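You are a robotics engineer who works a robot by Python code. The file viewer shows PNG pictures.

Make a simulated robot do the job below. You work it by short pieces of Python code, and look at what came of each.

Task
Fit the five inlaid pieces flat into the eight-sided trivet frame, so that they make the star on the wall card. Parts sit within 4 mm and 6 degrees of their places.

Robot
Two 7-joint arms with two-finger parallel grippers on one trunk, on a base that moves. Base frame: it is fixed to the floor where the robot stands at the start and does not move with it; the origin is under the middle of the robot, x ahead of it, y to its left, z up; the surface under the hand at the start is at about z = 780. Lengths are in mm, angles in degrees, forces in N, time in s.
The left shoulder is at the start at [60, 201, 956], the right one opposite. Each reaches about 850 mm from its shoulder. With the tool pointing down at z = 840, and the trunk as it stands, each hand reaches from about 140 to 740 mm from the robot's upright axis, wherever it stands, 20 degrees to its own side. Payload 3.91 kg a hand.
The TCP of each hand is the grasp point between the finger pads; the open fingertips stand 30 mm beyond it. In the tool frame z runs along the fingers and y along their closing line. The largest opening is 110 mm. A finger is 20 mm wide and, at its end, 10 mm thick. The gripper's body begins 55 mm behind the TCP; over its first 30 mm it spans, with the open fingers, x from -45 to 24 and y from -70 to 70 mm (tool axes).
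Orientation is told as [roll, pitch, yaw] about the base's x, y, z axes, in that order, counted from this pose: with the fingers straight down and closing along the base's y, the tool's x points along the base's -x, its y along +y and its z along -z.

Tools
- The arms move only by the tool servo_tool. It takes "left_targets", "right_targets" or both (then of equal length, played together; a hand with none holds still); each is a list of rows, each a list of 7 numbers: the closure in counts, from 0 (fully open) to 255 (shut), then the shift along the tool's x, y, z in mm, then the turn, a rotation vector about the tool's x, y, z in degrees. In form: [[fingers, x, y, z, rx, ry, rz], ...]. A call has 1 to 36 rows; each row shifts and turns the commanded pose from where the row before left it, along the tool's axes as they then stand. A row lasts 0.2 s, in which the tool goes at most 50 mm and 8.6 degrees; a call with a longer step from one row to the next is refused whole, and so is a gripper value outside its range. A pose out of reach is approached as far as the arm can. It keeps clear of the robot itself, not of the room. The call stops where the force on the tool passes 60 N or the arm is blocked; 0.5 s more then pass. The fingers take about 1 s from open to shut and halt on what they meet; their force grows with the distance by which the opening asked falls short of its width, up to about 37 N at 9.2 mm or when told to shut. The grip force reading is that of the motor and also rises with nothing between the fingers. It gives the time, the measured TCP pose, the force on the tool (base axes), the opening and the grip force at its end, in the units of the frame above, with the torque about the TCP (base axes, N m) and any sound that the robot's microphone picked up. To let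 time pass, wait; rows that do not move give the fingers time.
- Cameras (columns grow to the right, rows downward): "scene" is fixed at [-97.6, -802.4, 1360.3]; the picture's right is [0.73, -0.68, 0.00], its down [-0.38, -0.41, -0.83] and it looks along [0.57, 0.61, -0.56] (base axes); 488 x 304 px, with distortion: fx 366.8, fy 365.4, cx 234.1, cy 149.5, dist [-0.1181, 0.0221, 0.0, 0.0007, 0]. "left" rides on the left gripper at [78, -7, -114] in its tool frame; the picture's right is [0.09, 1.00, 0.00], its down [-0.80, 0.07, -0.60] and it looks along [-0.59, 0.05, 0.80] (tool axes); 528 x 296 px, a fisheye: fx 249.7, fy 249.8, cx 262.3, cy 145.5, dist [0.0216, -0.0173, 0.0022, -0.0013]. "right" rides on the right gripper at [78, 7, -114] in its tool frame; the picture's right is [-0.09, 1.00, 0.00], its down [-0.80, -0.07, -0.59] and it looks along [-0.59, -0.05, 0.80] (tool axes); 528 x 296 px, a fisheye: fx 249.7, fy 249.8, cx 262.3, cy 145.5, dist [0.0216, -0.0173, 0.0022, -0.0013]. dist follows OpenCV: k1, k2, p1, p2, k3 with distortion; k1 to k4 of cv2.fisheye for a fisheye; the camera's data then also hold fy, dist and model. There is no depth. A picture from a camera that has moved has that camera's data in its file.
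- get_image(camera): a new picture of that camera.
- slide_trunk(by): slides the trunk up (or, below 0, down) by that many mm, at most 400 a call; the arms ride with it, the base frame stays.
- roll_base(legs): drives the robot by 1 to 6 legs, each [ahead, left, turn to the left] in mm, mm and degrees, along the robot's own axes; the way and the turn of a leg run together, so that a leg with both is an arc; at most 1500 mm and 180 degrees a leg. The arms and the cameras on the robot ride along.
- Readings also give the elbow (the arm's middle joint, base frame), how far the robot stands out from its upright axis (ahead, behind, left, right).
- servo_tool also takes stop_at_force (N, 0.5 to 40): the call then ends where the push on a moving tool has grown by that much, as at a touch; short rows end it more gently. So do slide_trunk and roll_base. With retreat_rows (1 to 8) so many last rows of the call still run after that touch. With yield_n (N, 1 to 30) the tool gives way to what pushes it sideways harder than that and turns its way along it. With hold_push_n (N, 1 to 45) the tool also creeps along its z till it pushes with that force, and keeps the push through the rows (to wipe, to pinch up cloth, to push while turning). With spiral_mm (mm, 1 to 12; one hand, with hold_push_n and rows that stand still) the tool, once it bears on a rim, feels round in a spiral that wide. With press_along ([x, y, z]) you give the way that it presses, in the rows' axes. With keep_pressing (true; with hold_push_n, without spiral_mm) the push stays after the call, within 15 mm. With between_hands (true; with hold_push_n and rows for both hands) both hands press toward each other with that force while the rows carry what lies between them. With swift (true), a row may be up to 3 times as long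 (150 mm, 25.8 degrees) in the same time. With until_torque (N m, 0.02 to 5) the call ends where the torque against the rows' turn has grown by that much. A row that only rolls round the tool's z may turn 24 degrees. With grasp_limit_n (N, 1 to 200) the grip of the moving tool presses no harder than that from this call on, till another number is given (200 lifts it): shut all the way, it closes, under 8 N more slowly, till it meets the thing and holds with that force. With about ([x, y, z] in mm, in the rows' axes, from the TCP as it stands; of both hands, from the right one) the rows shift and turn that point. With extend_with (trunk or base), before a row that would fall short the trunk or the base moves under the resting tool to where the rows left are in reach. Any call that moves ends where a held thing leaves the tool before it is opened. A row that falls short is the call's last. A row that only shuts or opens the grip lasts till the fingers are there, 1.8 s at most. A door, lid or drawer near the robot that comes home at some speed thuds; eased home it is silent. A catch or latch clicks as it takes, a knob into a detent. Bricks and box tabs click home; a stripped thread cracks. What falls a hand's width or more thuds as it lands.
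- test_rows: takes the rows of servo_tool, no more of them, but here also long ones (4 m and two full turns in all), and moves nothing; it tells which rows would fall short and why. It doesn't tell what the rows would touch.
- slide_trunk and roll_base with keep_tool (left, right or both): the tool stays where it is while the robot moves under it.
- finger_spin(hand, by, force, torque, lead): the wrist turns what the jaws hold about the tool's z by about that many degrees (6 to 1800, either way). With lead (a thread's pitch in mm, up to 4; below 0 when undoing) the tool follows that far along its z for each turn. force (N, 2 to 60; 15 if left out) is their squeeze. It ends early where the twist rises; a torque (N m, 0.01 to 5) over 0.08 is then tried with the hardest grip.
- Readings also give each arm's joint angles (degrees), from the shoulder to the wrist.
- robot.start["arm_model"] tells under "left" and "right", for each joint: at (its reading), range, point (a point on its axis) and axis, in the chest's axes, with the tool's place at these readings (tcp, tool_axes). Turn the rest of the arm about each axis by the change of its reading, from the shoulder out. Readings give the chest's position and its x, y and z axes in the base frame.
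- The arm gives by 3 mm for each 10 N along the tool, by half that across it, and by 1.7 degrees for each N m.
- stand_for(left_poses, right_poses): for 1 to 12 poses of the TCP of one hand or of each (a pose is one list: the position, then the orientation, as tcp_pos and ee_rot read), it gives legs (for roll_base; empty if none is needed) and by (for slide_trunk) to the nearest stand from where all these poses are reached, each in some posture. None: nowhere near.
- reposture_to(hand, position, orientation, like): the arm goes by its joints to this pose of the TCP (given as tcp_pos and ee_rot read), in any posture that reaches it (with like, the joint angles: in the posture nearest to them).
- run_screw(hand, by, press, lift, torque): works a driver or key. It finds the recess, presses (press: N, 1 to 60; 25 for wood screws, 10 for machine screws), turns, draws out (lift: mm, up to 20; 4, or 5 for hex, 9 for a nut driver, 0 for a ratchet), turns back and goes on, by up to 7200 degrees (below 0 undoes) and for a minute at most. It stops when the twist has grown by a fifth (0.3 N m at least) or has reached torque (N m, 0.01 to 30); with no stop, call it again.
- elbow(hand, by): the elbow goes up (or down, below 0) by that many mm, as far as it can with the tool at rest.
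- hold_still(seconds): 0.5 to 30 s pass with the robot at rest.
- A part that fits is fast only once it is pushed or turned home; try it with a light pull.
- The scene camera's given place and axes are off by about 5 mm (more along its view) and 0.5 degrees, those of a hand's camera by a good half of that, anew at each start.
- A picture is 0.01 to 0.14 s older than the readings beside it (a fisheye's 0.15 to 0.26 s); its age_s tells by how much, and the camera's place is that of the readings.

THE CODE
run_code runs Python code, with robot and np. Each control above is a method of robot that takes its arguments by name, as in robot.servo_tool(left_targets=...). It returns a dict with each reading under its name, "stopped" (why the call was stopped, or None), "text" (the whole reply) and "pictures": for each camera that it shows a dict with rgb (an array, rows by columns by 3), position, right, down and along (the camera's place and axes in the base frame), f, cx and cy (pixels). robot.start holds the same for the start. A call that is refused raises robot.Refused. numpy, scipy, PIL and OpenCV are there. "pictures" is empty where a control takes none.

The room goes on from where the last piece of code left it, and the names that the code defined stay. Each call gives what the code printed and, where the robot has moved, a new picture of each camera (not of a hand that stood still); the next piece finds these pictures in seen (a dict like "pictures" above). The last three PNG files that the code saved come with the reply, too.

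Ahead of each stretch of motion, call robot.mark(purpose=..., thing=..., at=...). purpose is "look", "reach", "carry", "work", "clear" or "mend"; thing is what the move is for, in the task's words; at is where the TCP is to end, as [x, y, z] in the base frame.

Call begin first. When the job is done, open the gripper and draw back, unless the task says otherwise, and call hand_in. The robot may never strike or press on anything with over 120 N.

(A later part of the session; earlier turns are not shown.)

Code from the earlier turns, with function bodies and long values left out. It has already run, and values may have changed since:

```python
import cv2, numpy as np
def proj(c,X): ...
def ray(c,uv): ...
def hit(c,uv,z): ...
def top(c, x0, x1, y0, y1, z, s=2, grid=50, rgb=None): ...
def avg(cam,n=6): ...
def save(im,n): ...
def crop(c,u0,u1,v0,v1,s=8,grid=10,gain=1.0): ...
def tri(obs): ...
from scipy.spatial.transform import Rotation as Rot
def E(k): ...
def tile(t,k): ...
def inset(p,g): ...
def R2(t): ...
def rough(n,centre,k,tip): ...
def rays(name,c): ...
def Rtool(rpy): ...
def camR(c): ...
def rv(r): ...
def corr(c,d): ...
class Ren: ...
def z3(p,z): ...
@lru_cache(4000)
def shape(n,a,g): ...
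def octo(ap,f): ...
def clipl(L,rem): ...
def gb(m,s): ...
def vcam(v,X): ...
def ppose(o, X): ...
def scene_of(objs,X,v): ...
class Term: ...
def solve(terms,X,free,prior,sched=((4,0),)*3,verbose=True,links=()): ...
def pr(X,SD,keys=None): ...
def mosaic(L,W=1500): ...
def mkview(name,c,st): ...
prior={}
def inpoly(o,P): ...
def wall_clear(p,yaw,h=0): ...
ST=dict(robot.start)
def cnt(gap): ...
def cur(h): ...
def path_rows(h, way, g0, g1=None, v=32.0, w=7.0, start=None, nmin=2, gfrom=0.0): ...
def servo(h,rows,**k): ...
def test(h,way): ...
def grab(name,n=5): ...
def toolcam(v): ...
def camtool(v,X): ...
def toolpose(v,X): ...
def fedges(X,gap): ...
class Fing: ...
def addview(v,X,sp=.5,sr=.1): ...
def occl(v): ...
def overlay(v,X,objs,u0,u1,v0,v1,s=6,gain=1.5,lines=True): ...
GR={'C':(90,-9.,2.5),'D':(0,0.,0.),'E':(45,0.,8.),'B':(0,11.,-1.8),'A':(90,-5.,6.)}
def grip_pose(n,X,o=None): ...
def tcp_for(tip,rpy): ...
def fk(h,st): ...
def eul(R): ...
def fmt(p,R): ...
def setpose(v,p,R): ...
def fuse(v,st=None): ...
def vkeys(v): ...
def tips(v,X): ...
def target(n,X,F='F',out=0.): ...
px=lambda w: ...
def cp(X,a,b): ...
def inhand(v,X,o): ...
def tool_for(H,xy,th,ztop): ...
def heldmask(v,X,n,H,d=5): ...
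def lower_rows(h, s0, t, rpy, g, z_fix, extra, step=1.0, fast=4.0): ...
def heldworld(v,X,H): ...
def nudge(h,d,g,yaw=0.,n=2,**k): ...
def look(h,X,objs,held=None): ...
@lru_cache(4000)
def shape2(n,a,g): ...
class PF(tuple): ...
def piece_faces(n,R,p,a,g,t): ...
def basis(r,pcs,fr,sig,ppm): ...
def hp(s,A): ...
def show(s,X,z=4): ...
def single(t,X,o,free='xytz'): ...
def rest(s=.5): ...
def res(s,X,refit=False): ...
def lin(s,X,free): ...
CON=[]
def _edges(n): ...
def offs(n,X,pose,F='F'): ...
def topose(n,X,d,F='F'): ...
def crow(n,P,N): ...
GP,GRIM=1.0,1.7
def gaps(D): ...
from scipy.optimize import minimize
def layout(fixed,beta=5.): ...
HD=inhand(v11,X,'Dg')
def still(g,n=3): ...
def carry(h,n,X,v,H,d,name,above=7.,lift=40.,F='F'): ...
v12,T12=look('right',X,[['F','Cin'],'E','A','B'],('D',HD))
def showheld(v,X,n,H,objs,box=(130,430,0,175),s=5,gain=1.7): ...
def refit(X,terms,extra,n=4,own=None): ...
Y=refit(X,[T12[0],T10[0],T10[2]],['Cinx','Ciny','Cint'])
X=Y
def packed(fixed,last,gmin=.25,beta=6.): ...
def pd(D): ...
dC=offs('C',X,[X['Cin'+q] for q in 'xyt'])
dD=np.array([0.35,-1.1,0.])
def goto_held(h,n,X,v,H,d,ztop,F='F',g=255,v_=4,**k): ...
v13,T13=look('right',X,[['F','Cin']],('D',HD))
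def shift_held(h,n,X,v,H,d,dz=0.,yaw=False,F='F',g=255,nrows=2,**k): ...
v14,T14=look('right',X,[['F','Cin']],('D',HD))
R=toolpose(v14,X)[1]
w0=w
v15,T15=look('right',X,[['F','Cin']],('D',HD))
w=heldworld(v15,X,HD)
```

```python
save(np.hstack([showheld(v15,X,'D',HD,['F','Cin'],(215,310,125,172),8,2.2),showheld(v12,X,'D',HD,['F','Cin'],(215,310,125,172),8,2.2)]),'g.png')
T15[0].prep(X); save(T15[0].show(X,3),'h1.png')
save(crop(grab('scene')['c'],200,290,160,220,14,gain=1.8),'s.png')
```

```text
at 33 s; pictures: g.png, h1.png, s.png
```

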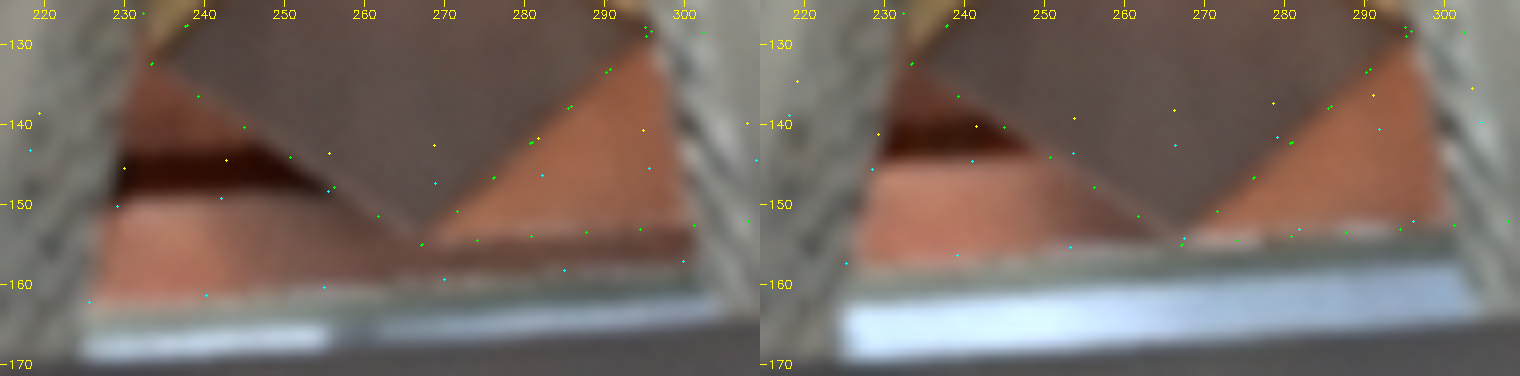

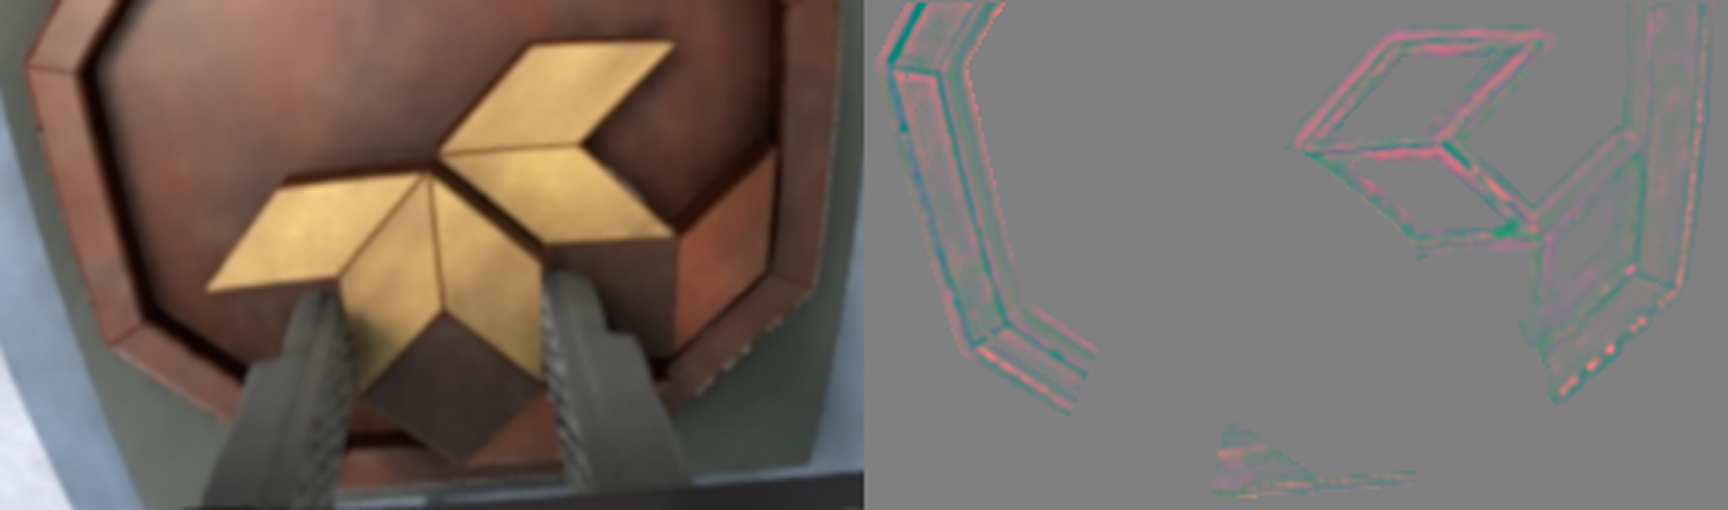

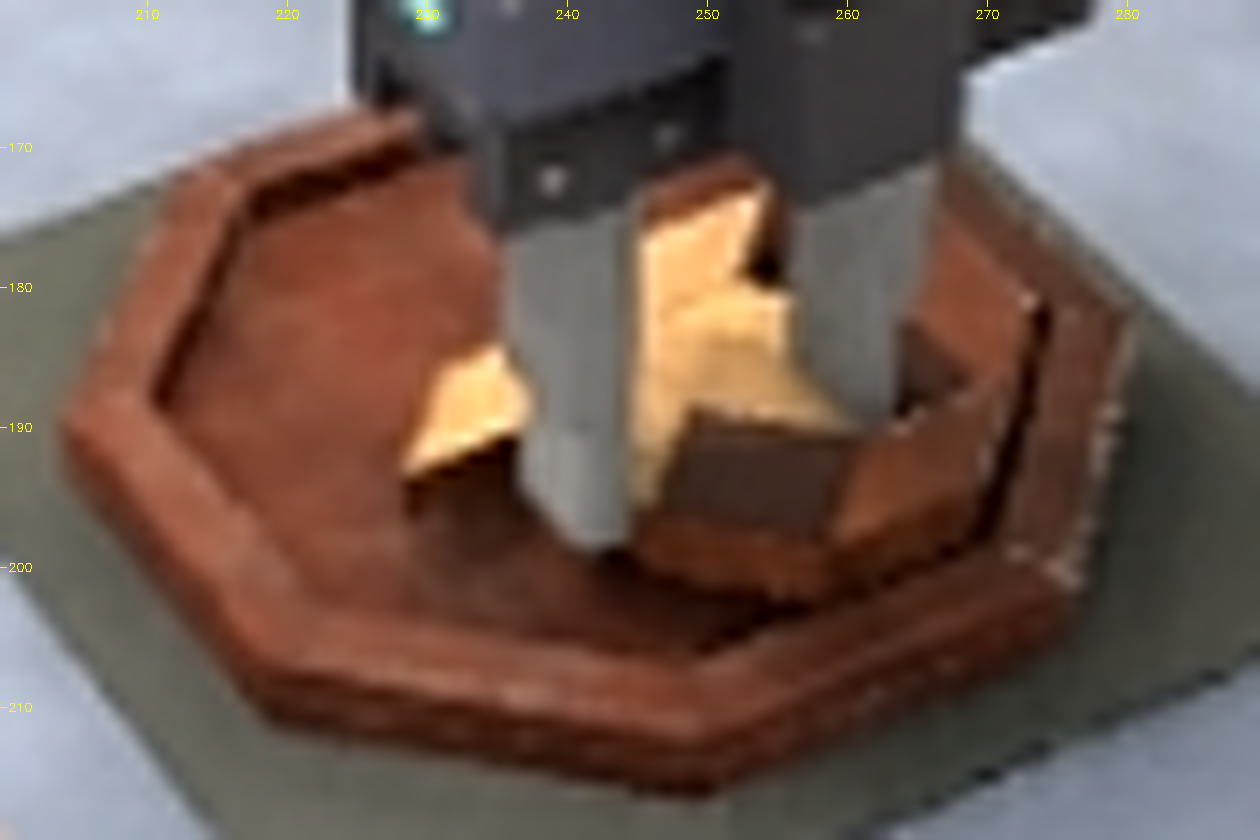

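```python
robot.mark(purpose='carry',thing='inlaid piece (three light tiles)',at=[371,-355,833])
w0,dd=shift_held('right','D',X,v15,HD,np.array([0.,0.9,0]),nrows=3,stop_at_force=5)
cp(X,'Cin','Cin2')
v16,T16=look('right',X,[['F','Cin2']],('D',HD)); X=refit(X,T16,['Cin2x','Cin2y','Cin2t'],5)
w=heldworld(v16,X,HD); print(w,'moved',(w-w0).round(2),'tips',tips(v16,X)[:,2]-X['zf']-X['t']); dC=offs('C',X,[X['Cin2'+q] for q in 'xyt']); pd({'C':dC,'D':offs('D',X,w[[0,1,5]])})
save(showheld(v16,X,'D',HD,['F','Cin2'],(110,410,0,175)),'g.png')
```

```text
shift [ 2.5  -0.23  0.  ] 0.0
6 rows {'stopped': None, 'clock': 34.1, 'right_tcp_pos': [370.6, -355.0, 832.7], 'right_ee_rot': [0.0, 0.6, -102.7], 'right_force': [0.3, 0.3, 0.0], 'right_wrist_torque': [-0.01, 0.0, -0.03], 'right_finger_gap': 40.5, 'right_grip_force': 13.0, 'right_joint angles': [5.4, 15.4, -17.7, 114.1, -19.0, 45.0, 93.0], 'chest position': [1.8, -0.8, 956.1]}
  > right joints allow a turn about the tool's z of: [150.0, -280.0]
dq [-0.1  0.2  0.1 -0.3  0.1  0.1  0. ]
cam in tool [  77.06    5.04 -113.7 ] spread [0. 0. 0.] [-36.5   -0.04  94.9 ]
tool [ 369.96 -354.45  832.85    0.11    0.61 -102.4 ] read [ 369.61 -354.72  833.22    0.03    0.57 -102.58] sc [np.float64(2.4)]
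Cin2x=409.59(0.11)  Cin2y=-343.28(0.14)  Cin2t=-102.12(0.10)
[ 370.11 -354.77  808.15    0.19   -0.14 -102.24] moved [ 1.65  0.13  0.05  0.07 -0.16  0.01] tips [1.79882153 1.64111876 1.79903557 1.64133279]
{'C': [-0.95, -0.97, 0.04], 'D': [-0.18, -0.01, -0.09]} {'CD': 0.02, 'Crim': 2.66, 'Drim': 1.79}
at 34 s; pictures: scene, g.png
```

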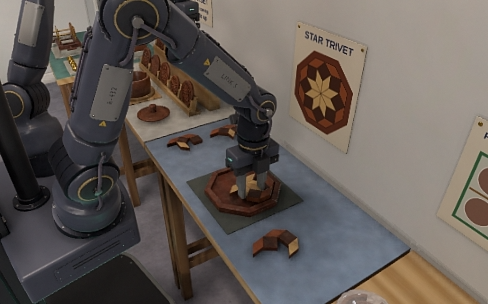

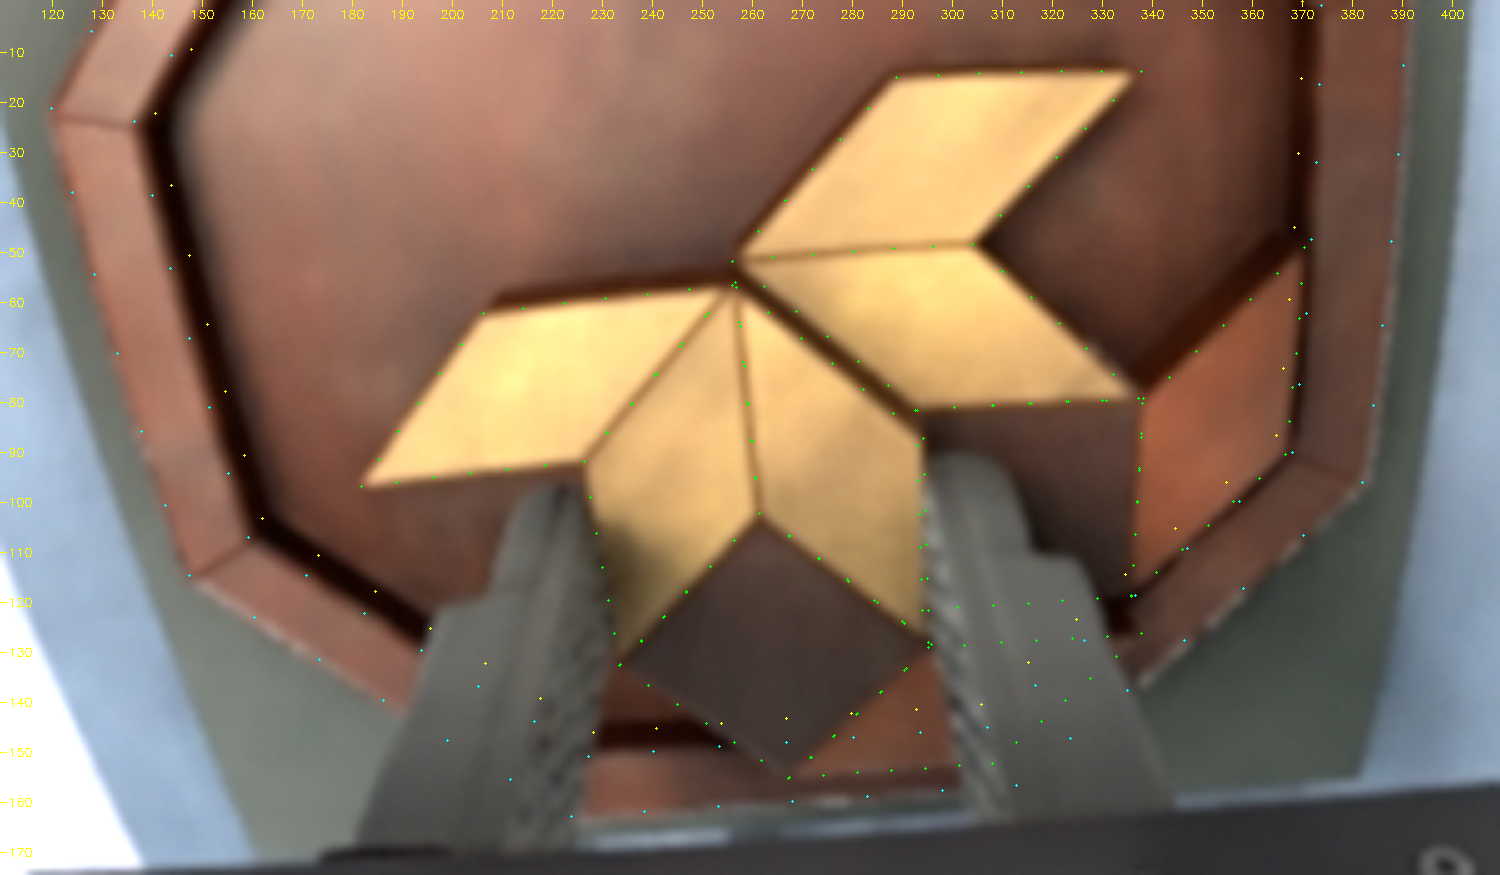

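```python
w0,dd=shift_held('right','D',X,v16,HD,np.array([0.,1.3,0]),nrows=2,stop_at_force=5)
v17,T17=look('right',X,[['F','Cin2']],('D',HD)); X=refit(X,T17,['Cin2x','Cin2y','Cin2t'],5)
w=heldworld(v17,X,HD); print(w,'moved',(w-w0).round(2),'tips',tips(v17,X)[:,2]-X['zf']-X['t']); dC=offs('C',X,[X['Cin2'+q] for q in 'xyt']); pd({'C':dC,'D':offs('D',X,w[[0,1,5]])})
```

```text
shift [ 1.24 -0.45  0.  ] 0.0
5 rows {'stopped': None, 'clock': 35.4, 'right_tcp_pos': [372.3, -354.9, 833.0], 'right_ee_rot': [-0.1, 0.6, -102.6], 'right_force': [-0.5, 0.7, 0.1], 'right_wrist_torque': [0.0, 0.05, 0.0], 'right_finger_gap': 40.5, 'right_grip_force': 13.5, 'right_joint angles': [5.5, 15.7, -17.7, 113.6, -18.8, 45.3, 92.9], 'chest position': [1.7, -0.8, 956.1]}
  > right joints allow a turn about the tool's z of: [150.0, -280.0]
dq [ 0.1  0.3  0.  -0.5  0.2  0.3 -0.1]
cam in tool [  76.96    6.02 -112.61] spread [0. 0. 0.] [-36.5   -0.06  95.  ]
tool [ 370.01 -354.26  831.58    0.86    0.11 -102.39] read [ 371.5  -355.1   833.09   -0.09    0.56 -102.6 ] sc [np.float64(2.7)]
Cin2x=411.65(0.15)  Cin2y=-343.71(0.17)  Cin2t=-102.14(0.13)
[ 372.17 -355.15  808.33    0.19   -0.09 -102.27] moved [ 2.06 -0.38  0.18  0.    0.05 -0.03] tips [1.98192717 1.80899854 1.9839417  1.81101308]
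{'C': [-0.96, 1.14, 0.01], 'D': [-0.24, 2.09, -0.12]} {'CD': 0.02, 'Crim': 0.56, 'Drim': 0.34}
at 35 s; pictures: scene
```

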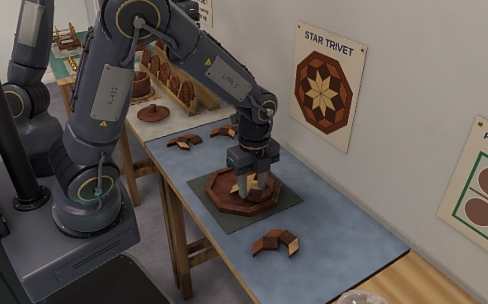

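```python
pd(layout({'C':dC})); pd(packed({'C':dC},'A'))
w0,dd=shift_held('right','D',X,v17,HD,np.array([0.2,0.4,0]),nrows=2)
r=rest()
v18,T18=look('right',X,[['F','Cin2']],('D',HD))
w=heldworld(v18,X,HD); print(w,'moved',(w-w0).round(2),'tips',tips(v18,X)[:,2]-X['zf']-X['t']); pd({'C':dC,'D':offs('D',X,w[[0,1,5]])})
```

```text
{'C': [-0.96, 1.14, 0.01], 'A': [-0.32, -0.19, 0.12], 'B': [-0.78, 0.54, 0.46], 'D': [0.05, 0.55, 0.11], 'E': [0.21, -0.12, 0.31]} {'AB': 1.25, 'Arim': 1.3, 'AE': 1.24, 'BC': 0.58, 'Brim': 0.59, 'CD': 1.57, 'Crim': 0.56, 'DE': 0.96, 'Drim': 1.27, 'Erim': 1.38}
{'C': [-0.96, 1.14, 0.01], 'A': [0.13, 0.14, 0.14], 'B': [-0.21, 1.44, 0.01], 'D': [0.68, 0.0, 0.03], 'E': [1.46, 0.26, 0.03]} {'AB': 1.71, 'Arim': 1.77, 'AE': 1.88, 'BC': 0.25, 'Brim': 0.26, 'CD': 2.14, 'Crim': 0.56, 'DE': 0.24, 'Drim': 1.02, 'Erim': 0.25}
shift [-1.74 -0.07  0.  ] 0.0
5 rows {'stopped': None, 'clock': 36.4, 'right_tcp_pos': [370.7, -355.8, 831.8], 'right_ee_rot': [0.0, 0.6, -102.7], 'right_force': [0.1, 0.2, -0.2], 'right_wrist_torque': [0.0, -0.01, -0.01], 'right_finger_gap': 40.5, 'right_grip_force': 13.4, 'right_joint angles': [5.5, 15.5, -17.7, 113.9, -18.9, 45.1, 92.9], 'chest position': [1.8, -0.8, 956.1]}
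  > right joints allow a turn about the tool's z of: [150.0, -280.0]
dq [ 0.  -0.2  0.   0.3 -0.1 -0.2  0. ]
cam in tool [  78.53    8.4  -113.68] spread [0. 0. 0.] [-36.57   0.01  95.02]
tool [ 371.13 -354.46  833.24   -0.06    0.28 -102.64] read [ 371.02 -355.3   832.64    0.02    0.55 -102.65] sc [np.float64(2.5)]
[ 370.98 -355.09  808.45    0.12   -0.31 -102.41] moved [-1.19  0.06  0.12 -0.07 -0.22 -0.14] tips [2.09432222 1.99733534 2.04014603 1.94315916]
{'C': [-0.96, 1.14, 0.01], 'D': [-0.05, 0.91, -0.26]} {'CD': 1.16, 'Crim': 0.56, 'Drim': 0.98}
at 37 s; pictures: scene
```

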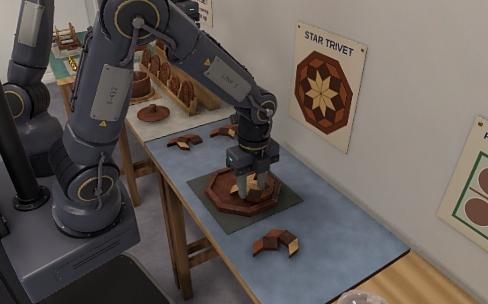

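```python
robot.mark(purpose='clear',thing='inlaid piece (three light tiles)',at=[371,-355,833])
r=servo('right',still(cnt(47),5))
X.update(Dinx=w[0],Diny=w[1],Dint=w[5])
v19,T19=look('right',X,[['F','Cin2','Din']]); X=refit(X,T19,[o+q for o in('Cin2','Din') for q in 'xyt'],5)
Y=dict(X,Dinz=X['zf']+X['t'],Dinrx=0.,Dinry=0.); Y=refit(Y,T19,['Din'+q for q in('x','y','t','z','rx','ry')],4); print('seated top',X['zf']+X['t'])
DD={'C':offs('C',X,[X['Cin2'+q] for q in 'xyt']),'D':offs('D',X,[X['Din'+q] for q in 'xyt'])}; pd(DD)
save(overlay(v19,X,['F','Cin2','Din'],110,410,0,175,5,1.7,False),'g.png')
```

```text
5 rows {'stopped': None, 'clock': 39.3, 'right_tcp_pos': [369.7, -356.6, 834.1], 'right_ee_rot': [0.1, 0.5, -102.7], 'right_force': [0.0, -0.3, 0.2], 'right_wrist_torque': [-0.01, -0.02, 0.0], 'right_finger_gap': 48.1, 'right_grip_force': 0.0, 'right_joint angles': [5.4, 15.2, -17.8, 114.2, -19.1, 45.0, 93.0], 'chest position': [1.8, -0.8, 956.1]}
  > right joints allow a turn about the tool's z of: [150.0, -280.0]
cam in tool [  78.24    6.37 -113.01] spread [0. 0. 0.] [-36.46  -0.03  94.96]
tool [ 370.5  -354.52  833.36   -0.26    0.55 -102.84] read [ 369.24 -355.74  834.1     0.12    0.49 -102.63] sc [np.float64(3.2)]
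Cin2x=411.57(0.12)  Cin2y=-343.68(0.15)  Cin2t=-101.84(0.11)  Dinx=370.30(0.12)  Diny=-355.62(0.09)  Dint=-102.25(0.11)
Dinx=370.27(0.04)  Diny=-355.61(0.06)  Dint=-102.37(0.07)  Dinz=801.46(0.18)  Dinrx=-0.53(0.23)  Dinry=-0.75(0.24)
seated top 801.2222027914031
{'C': [-0.97, 1.06, 0.31], 'D': [0.61, 0.36, -0.1]} {'CD': 1.7, 'Crim': 0.58, 'Drim': 0.97}
at 39 s; pictures: scene, right, g.png
```

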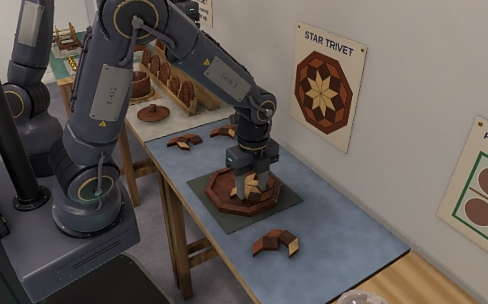

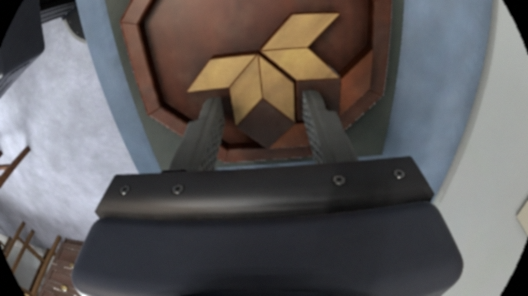

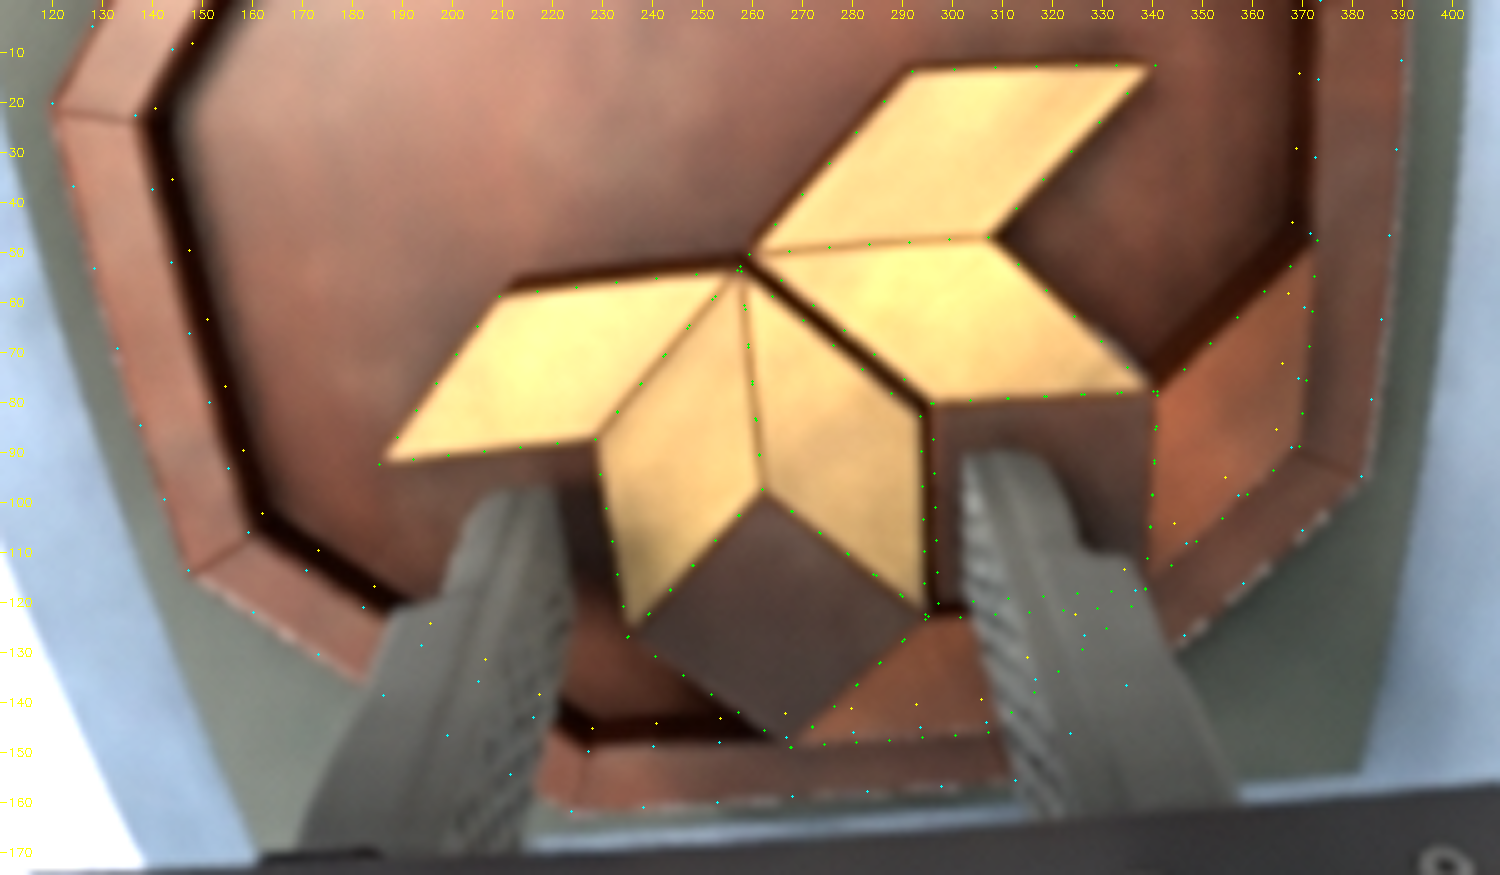

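```python
GR['E']=(45,-4.,8.); XC=X
s0=toolpose(v19,X); e0=eul(s0[1]); p,yaw=grip_pose('E',X); rpy=np.array([0,0,yaw]); ZP=X['zt']+X['t']; t=tcp_for([*p,ZP+14],rpy); print(t,rpy)
robot.mark(purpose='reach',thing='inlaid piece (near right one)',at=t.tolist()); dx=t-s0[0]
way=[(s0[0]+[0,0,14],e0),(np.r_[(s0[0]+dx*.2)[:2],860],e0+(rpy-e0)*.2),(np.r_[(s0[0]+dx*.9)[:2],858],e0+(rpy-e0)*.93),(t+[0,0,10],rpy),(t,rpy)]
r=servo('right',path_rows('right',way,cnt(47),cnt(87),v=22,w=7.8,start=s0,gfrom=.2)+still(cnt(87),3))
v20,T20=look('right',X,['E',['F','Cin2','Din']]); X=refit(X,T20,['Ex','Ey','Et']); print(tips(v20,X)[:,2]-ZP)
save(overlay(v20,X,['E','F','Cin2','Din'],150,528,0,175,4,1.5,False),'g.png')
```

```text
[ 315.82299355 -498.10598744  833.47544395] [ 0.          0.         -0.87016914]
22 rows {'stopped': None, 'clock': 43.8, 'right_tcp_pos': [315.8, -498.6, 831.6], 'right_ee_rot': [0.1, 0.1, -1.1], 'right_force': [0.0, 1.3, -0.1], 'right_wrist_torque': [-0.02, -0.01, 0.01], 'right_finger_gap': 87.3, 'right_grip_force': 0.0, 'right_joint angles': [33.7, 14.3, -12.8, 104.5, -14.4, 47.9, -36.3], 'chest position': [1.6, -1.1, 956.1]}
  > right joints allow a turn about the tool's z of: [270.0, -140.0]
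cam in tool [  78.12    6.   -113.65] spread [0. 0. 0.] [-36.43  -0.    94.91]
tool [ 314.46 -498.91  832.05    0.31    0.05   -0.97] read [ 315.23 -498.38  832.21    0.09    0.06   -1.04] sc [np.float64(2.8), np.float64(3.6)]
Ex=312.38(0.18)  Ey=-489.67(0.15)  Et=-225.57(0.09)
[12.10059471 12.07746481 12.58248568 12.55935578]
at 44 s; pictures: scene, right, g.png
```

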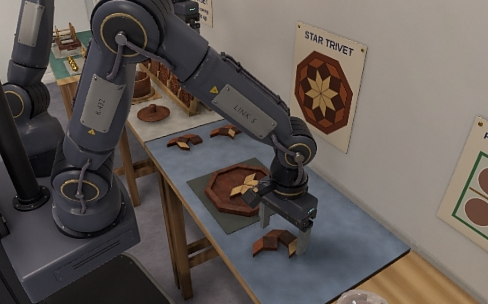

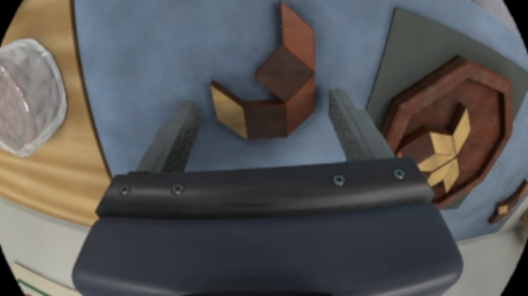

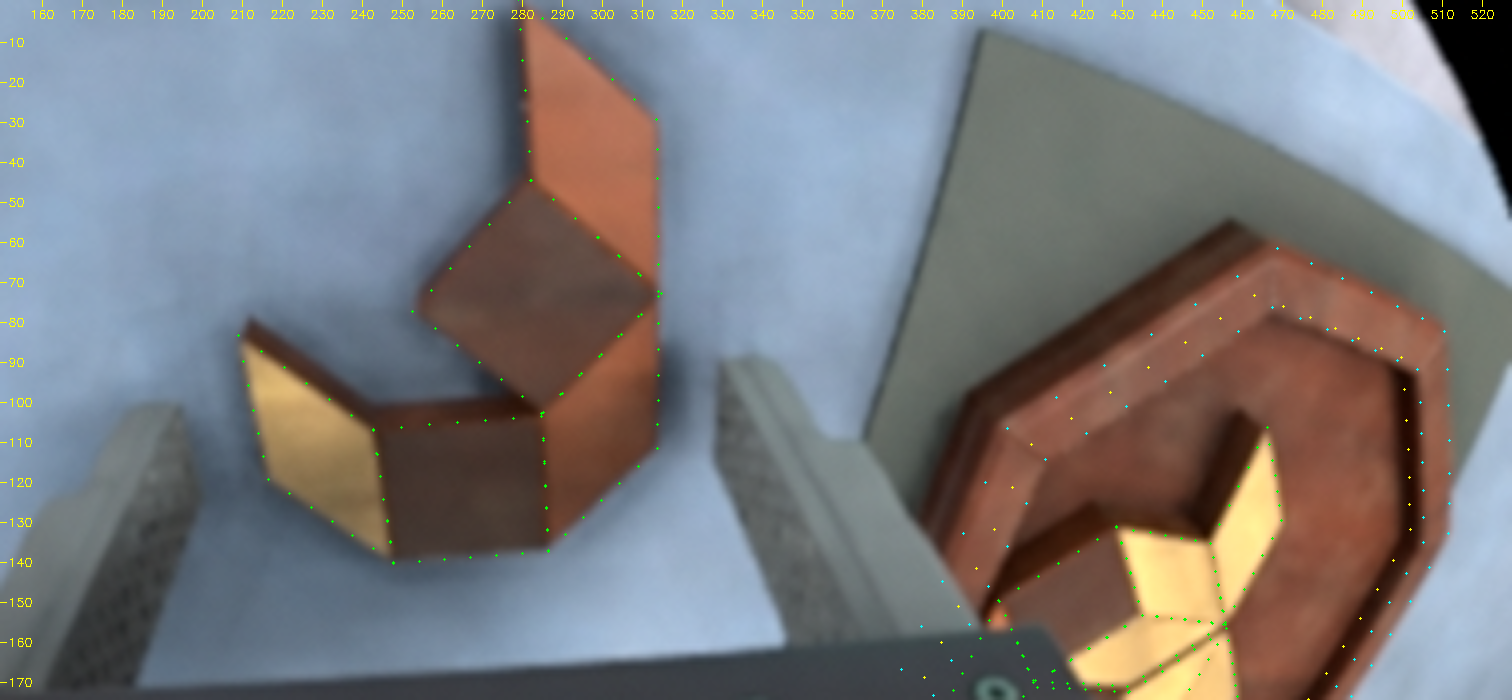

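```python
def down_to_grip(h,n,X,v,gap,depth,name,objs):
    s0=toolpose(v,X); p,yaw=grip_pose(n,X); e=eul(s0[1]); yaw=yaw+180*round((e[2]-yaw)/180); rpy=np.array([0,0,yaw]); ZP=X['zt']+X['t']; t=tcp_for([*p,ZP-depth],rpy); print(t,rpy,(t-s0[0]).round(2))
    robot.mark(purpose='reach',thing=name,at=t.tolist())
    servo(h,path_rows(h,[(np.r_[t[:2],t[2]+7],rpy),(t,rpy)],cnt(gap),start=s0,v=8)+still(cnt(gap),3))
    v,T=look(h,X,objs); print('tips',tips(v,X)[:,2]-ZP,'in hand',inhand(v,X,n)[0]); return v,T
def close_on(h,n,X,objs,lim=16):
    servo(h,[[255,0,0,0,0,0,0]]+still(255,1),grasp_limit_n=lim)
    cp(X,n,n+'g'); v=grab(h); fuse(v,ST); addview(v,X,.9,.2); T=[Term(v,[n+'g'])]+[Term(v,o if isinstance(o,list) else [o]) for o in objs]
    Y,SD=solve(T,X,vkeys(v)+[n+'g'+q for q in 'xyt'],prior,((7,2),)*3+((5,1),)*2+((4,0),)*3,verbose=False); X.update(Y)
    H=inhand(v,X,n+'g'); print(H[0],Rot.from_matrix(H[1]).as_euler('xyz',degrees=True),'tips',tips(v,X)[:,2]-X['zt']-X['t'],fmt(*toolpose(v,X))); return v,T,H
v21,T21=down_to_grip('right','E',X,v20,87,4.2,'inlaid piece (near right one)',['E',['F','Cin2','Din']])
dep=-(tips(v21,X)[:,2]-ZP).mean()
if 3.3<dep<5.2:
    v22,T22,HE=close_on('right','E',X,[['F','Cin2','Din']]); save(overlay(v22,X,['Eg'],150,400,0,175,5,1.5,False),'g.png')
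```

```text
[ 316.29531332 -497.70946602  815.27544395] [ 0.          0.         -0.56970459] [  1.26   0.89 -16.53]
8 rows {'stopped': None, 'clock': 45.5, 'right_tcp_pos': [316.7, -496.9, 816.1], 'right_ee_rot': [-0.2, -0.2, -0.6], 'right_force': [0.0, -0.7, -0.4], 'right_wrist_torque': [0.02, 0.04, -0.02], 'right_finger_gap': 87.3, 'right_grip_force': 0.0, 'right_joint angles': [34.2, 16.2, -12.9, 105.2, -14.4, 44.9, -36.6], 'chest position': [1.7, -1.1, 956.1]}
  > right joints allow a turn about the tool's z of: [270.0, -150.0]
cam in tool [  77.77    5.39 -113.59] spread [0. 0. 0.] [-36.48   0.05  95.07]
tool [ 316.76 -498.26  816.16    0.02   -0.26   -0.42] read [ 316.51 -497.53  816.68   -0.18   -0.23   -0.63] sc [np.float64(2.6), np.float64(3.4)]
tips [-3.37232627 -3.28054025 -3.34081344 -3.24902742] in hand [ 4.57406589  8.55072444 26.6710655 ]
2 rows {'stopped': None, 'clock': 47.1, 'right_tcp_pos': [316.6, -496.9, 816.3], 'right_ee_rot': [-0.2, -0.2, -0.6], 'right_force': [-0.6, -1.2, 0.7], 'right_wrist_torque': [0.01, 0.02, 0.02], 'right_finger_gap': 70.7, 'right_grip_force': 14.7, 'right_joint angles': [34.2, 16.2, -12.9, 105.2, -14.4, 44.9, -36.6], 'chest position': [1.7, -1.1, 956.1]}
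  > right joints allow a turn about the tool's z of: [270.0, -150.0]
cam in tool [  77.77    5.39 -113.59] spread [0. 0. 0.] [-36.47   0.05  95.07]
[ 4.59457224  7.8606476  26.60343772] [-179.81705678    0.2710307    45.07826053] tips [-3.37400513 -3.26198266 -3.46235094 -3.35032847] [ 316.82 -497.39  816.11   -0.06   -0.32   -0.45]
at 47 s; pictures: scene, right, g.png
```

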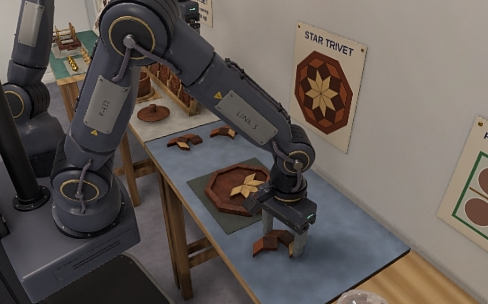

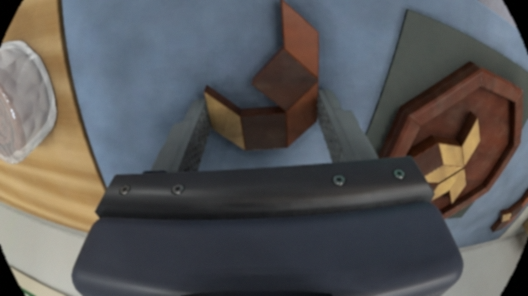

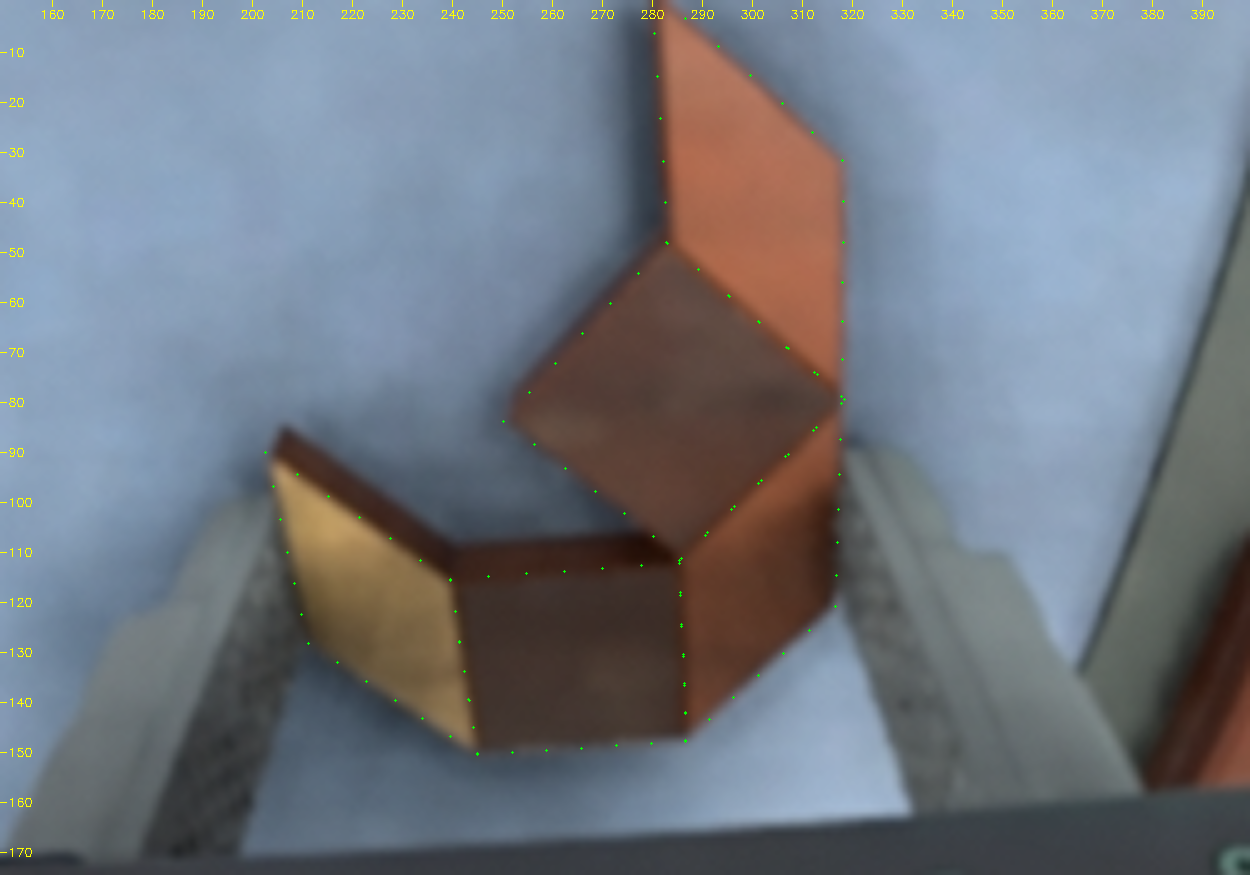

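```python
def best_one(n,fixed,reg=.01):
    from scipy.special import logsumexp
    def f(x):
        D=dict(fixed,**{n:x}); L=[(GP if m else GRIM)-crow(a,P,N)@D[a]+(crow(m,P,N)@D[m] if m else 0) for a,m,P,N in CON if n in(a,m) and a in D and(m is None or m in D)]
        return logsumexp(-6*np.array(L))/6+reg*x@x
    return minimize(f,np.zeros(3)).x
dE=best_one('E',DD,.05); pd(dict(DD,E=dE)); pd(layout(DD)); pd(packed(DD,'A'))
r=carry('right','E',X,v22,HE,dE,'inlaid piece (near right one)',above=5.)
INF=['F','Cin2','Din']
v23,T23=look('right',X,[INF],('E',HE)); w=heldworld(v23,X,HE); print(w); pd(dict(DD,E=offs('E',X,w[[0,1,5]])))
save(showheld(v23,X,'E',HE,INF,(110,410,0,175)),'g.png')
```

```text
{'C': [-0.97, 1.06, 0.31], 'D': [0.61, 0.36, -0.1], 'E': [0.52, -0.11, 0.04]} {'CD': 1.7, 'Crim': 0.58, 'DE': 0.93, 'Drim': 0.97, 'Erim': 1.19}
{'C': [-0.97, 1.06, 0.31], 'D': [0.61, 0.36, -0.1], 'A': [-0.16, -0.34, 0.31], 'B': [-0.84, 0.36, 0.6], 'E': [0.54, -0.11, 0.07]} {'AB': 1.19, 'Arim': 1.25, 'AE': 1.34, 'BC': 0.66, 'Brim': 0.62, 'CD': 1.7, 'Crim': 0.58, 'DE': 0.94, 'Drim': 0.97, 'Erim': 1.17}
{'C': [-0.97, 1.06, 0.31], 'D': [0.61, 0.36, -0.1], 'A': [0.08, 0.04, 0.18], 'B': [-0.34, 1.22, 0.13], 'E': [1.32, 0.2, 0.03]} {'AB': 1.63, 'Arim': 1.7, 'AE': 1.8, 'BC': 0.25, 'Brim': 0.42, 'CD': 1.7, 'Crim': 0.58, 'DE': 0.25, 'Drim': 0.97, 'Erim': 0.39}
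[ 337.3898425  -325.01051407  843.05997781] [ -0.06272519  -0.32092243 122.96929017]
25 rows {'stopped': None, 'clock': 52.2, 'right_tcp_pos': [338.9, -325.0, 843.3], 'right_ee_rot': [0.2, -0.4, 122.7], 'right_force': [0.7, -0.4, -0.3], 'right_wrist_torque': [0.04, 0.0, 0.0], 'right_finger_gap': 70.7, 'right_grip_force': 14.7, 'right_joint angles': [22.3, 9.3, 6.1, 121.6, -27.8, 47.0, -120.3], 'chest position': [1.6, -0.8, 956.1]}
  > right joints allow a turn about the tool's z of: [300.0, -50.0]
cam in tool [  77.29    5.95 -111.72] spread [0. 0. 0.] [-36.53  -0.2   95.09]
tool [ 339.05 -326.62  843.59   -0.21   -0.63  122.58] read [ 338.84 -323.93  842.93    0.05   -0.39  122.7 ] sc [np.float64(2.7)]
[ 334.82 -334.42  816.91   -0.12    0.33 -102.5 ]
{'C': [-0.97, 1.06, 0.31], 'D': [0.61, 0.36, -0.1], 'E': [1.58, 1.74, -0.35]} {'CD': 1.7, 'Crim': 0.58, 'DE': -0.79, 'Drim': 0.97, 'Erim': -0.12}
at 52 s; pictures: scene, right, g.png
```

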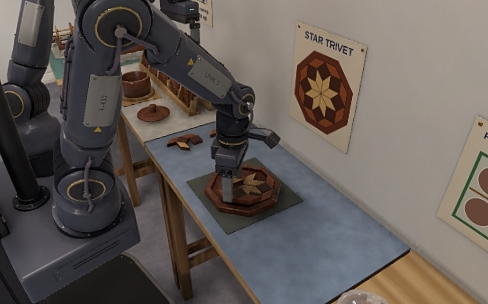

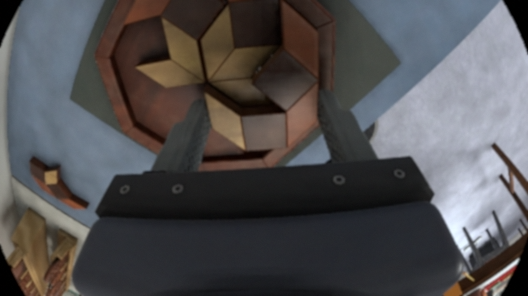

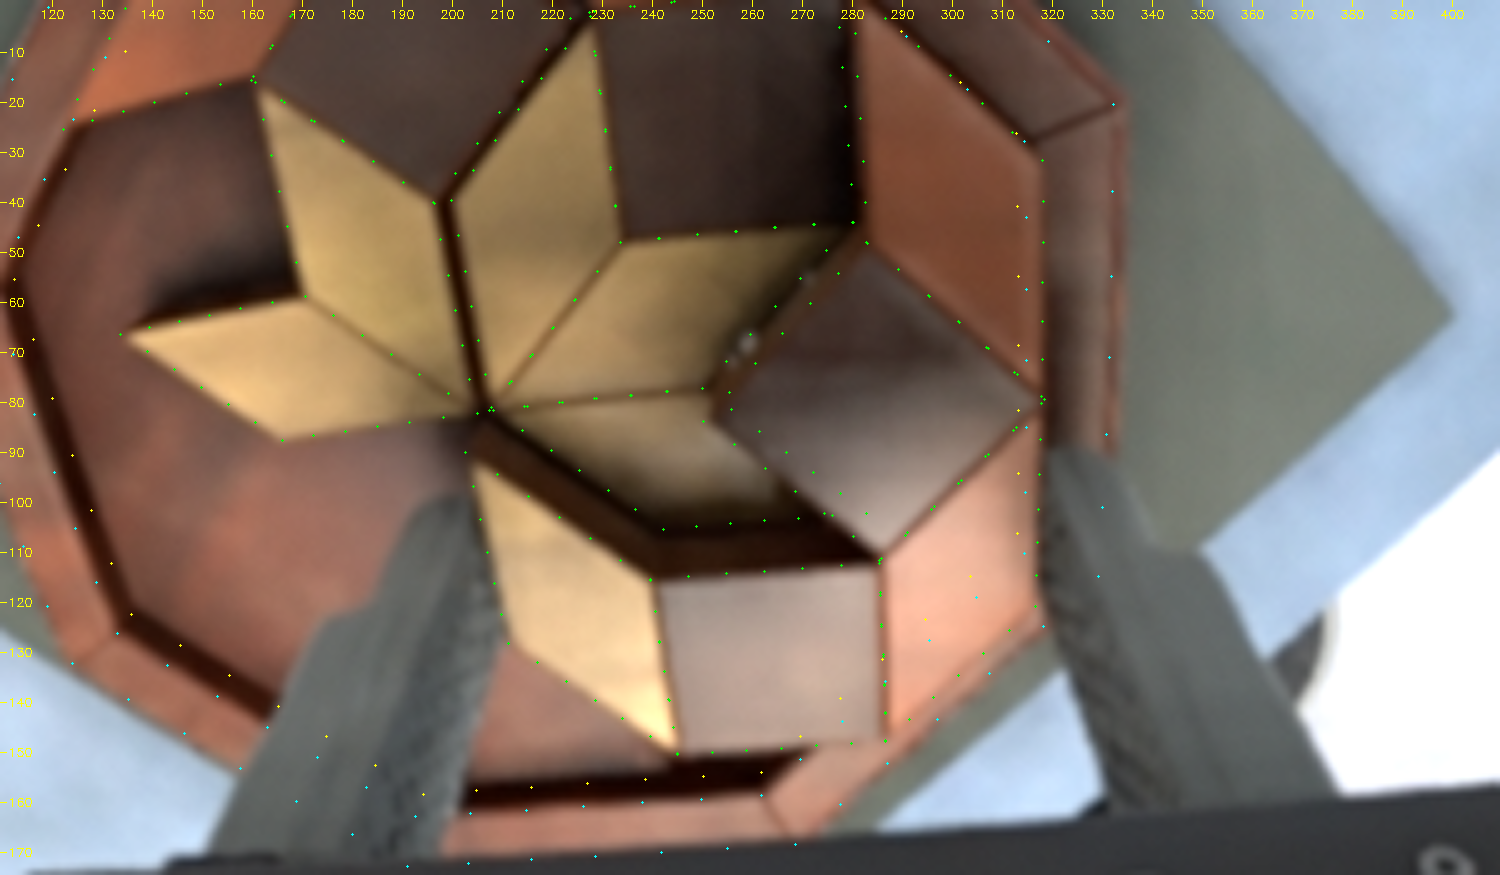

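```python
def state(X,v,n,H,objs):
    D={o[0]:offs(o[0],X,[X[o+q] for q in 'xyt']) for o in objs if o!='F'}; w=heldworld(v,X,H); D[n]=offs(n,X,w[[0,1,5]]); print(w); pd(D); return D
pk=[o+q for o in('Cin2','Din') for q in 'xyt']
Y=refit(X,T23,pk,5); state(Y,v23,'E',HE,INF); print(fmt(*toolpose(v23,Y)))
Y=refit(X,T23+T19+[T20[1],T20[0]],pk,4); state(Y,v23,'E',HE,INF); print(fmt(*toolpose(v23,Y)))
T23[0].prep(Y); save(T23[0].show(Y,3),'h1.png')
```

```text
Cin2x=412.07(0.13)  Cin2y=-342.56(0.14)  Cin2t=-101.87(0.13)  Dinx=370.76(0.15)  Diny=-354.74(0.15)  Dint=-102.38(0.16)
[ 335.37 -333.32  816.86   -0.21   -0.23 -102.3 ]
{'C': [-2.18, 1.31, 0.28], 'D': [-0.34, 0.63, -0.23], 'E': [0.39, 2.04, -0.15]} {'CD': 1.65, 'Crim': 0.33, 'DE': -0.6, 'Drim': 1.4, 'Erim': 1.21}
[ 339.67 -325.26  843.45    0.25   -0.31  122.77]
Cin2x=411.91(0.06)  Cin2y=-343.14(0.07)  Cin2t=-101.75(0.06)  Dinx=370.60(0.06)  Diny=-355.22(0.06)  Dint=-102.22(0.06)
[ 335.14 -334.01  817.01   -0.19    0.02 -102.34]
{'C': [-1.57, 1.28, 0.41], 'D': [0.16, 0.56, -0.06], 'E': [1.11, 1.96, -0.19]} {'CD': 1.73, 'Crim': 0.34, 'DE': -0.73, 'Drim': 1.16, 'Erim': 0.46}
[ 339.41 -326.06  843.65    0.05   -0.47  122.74]
at 52 s; pictures: h1.png
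```

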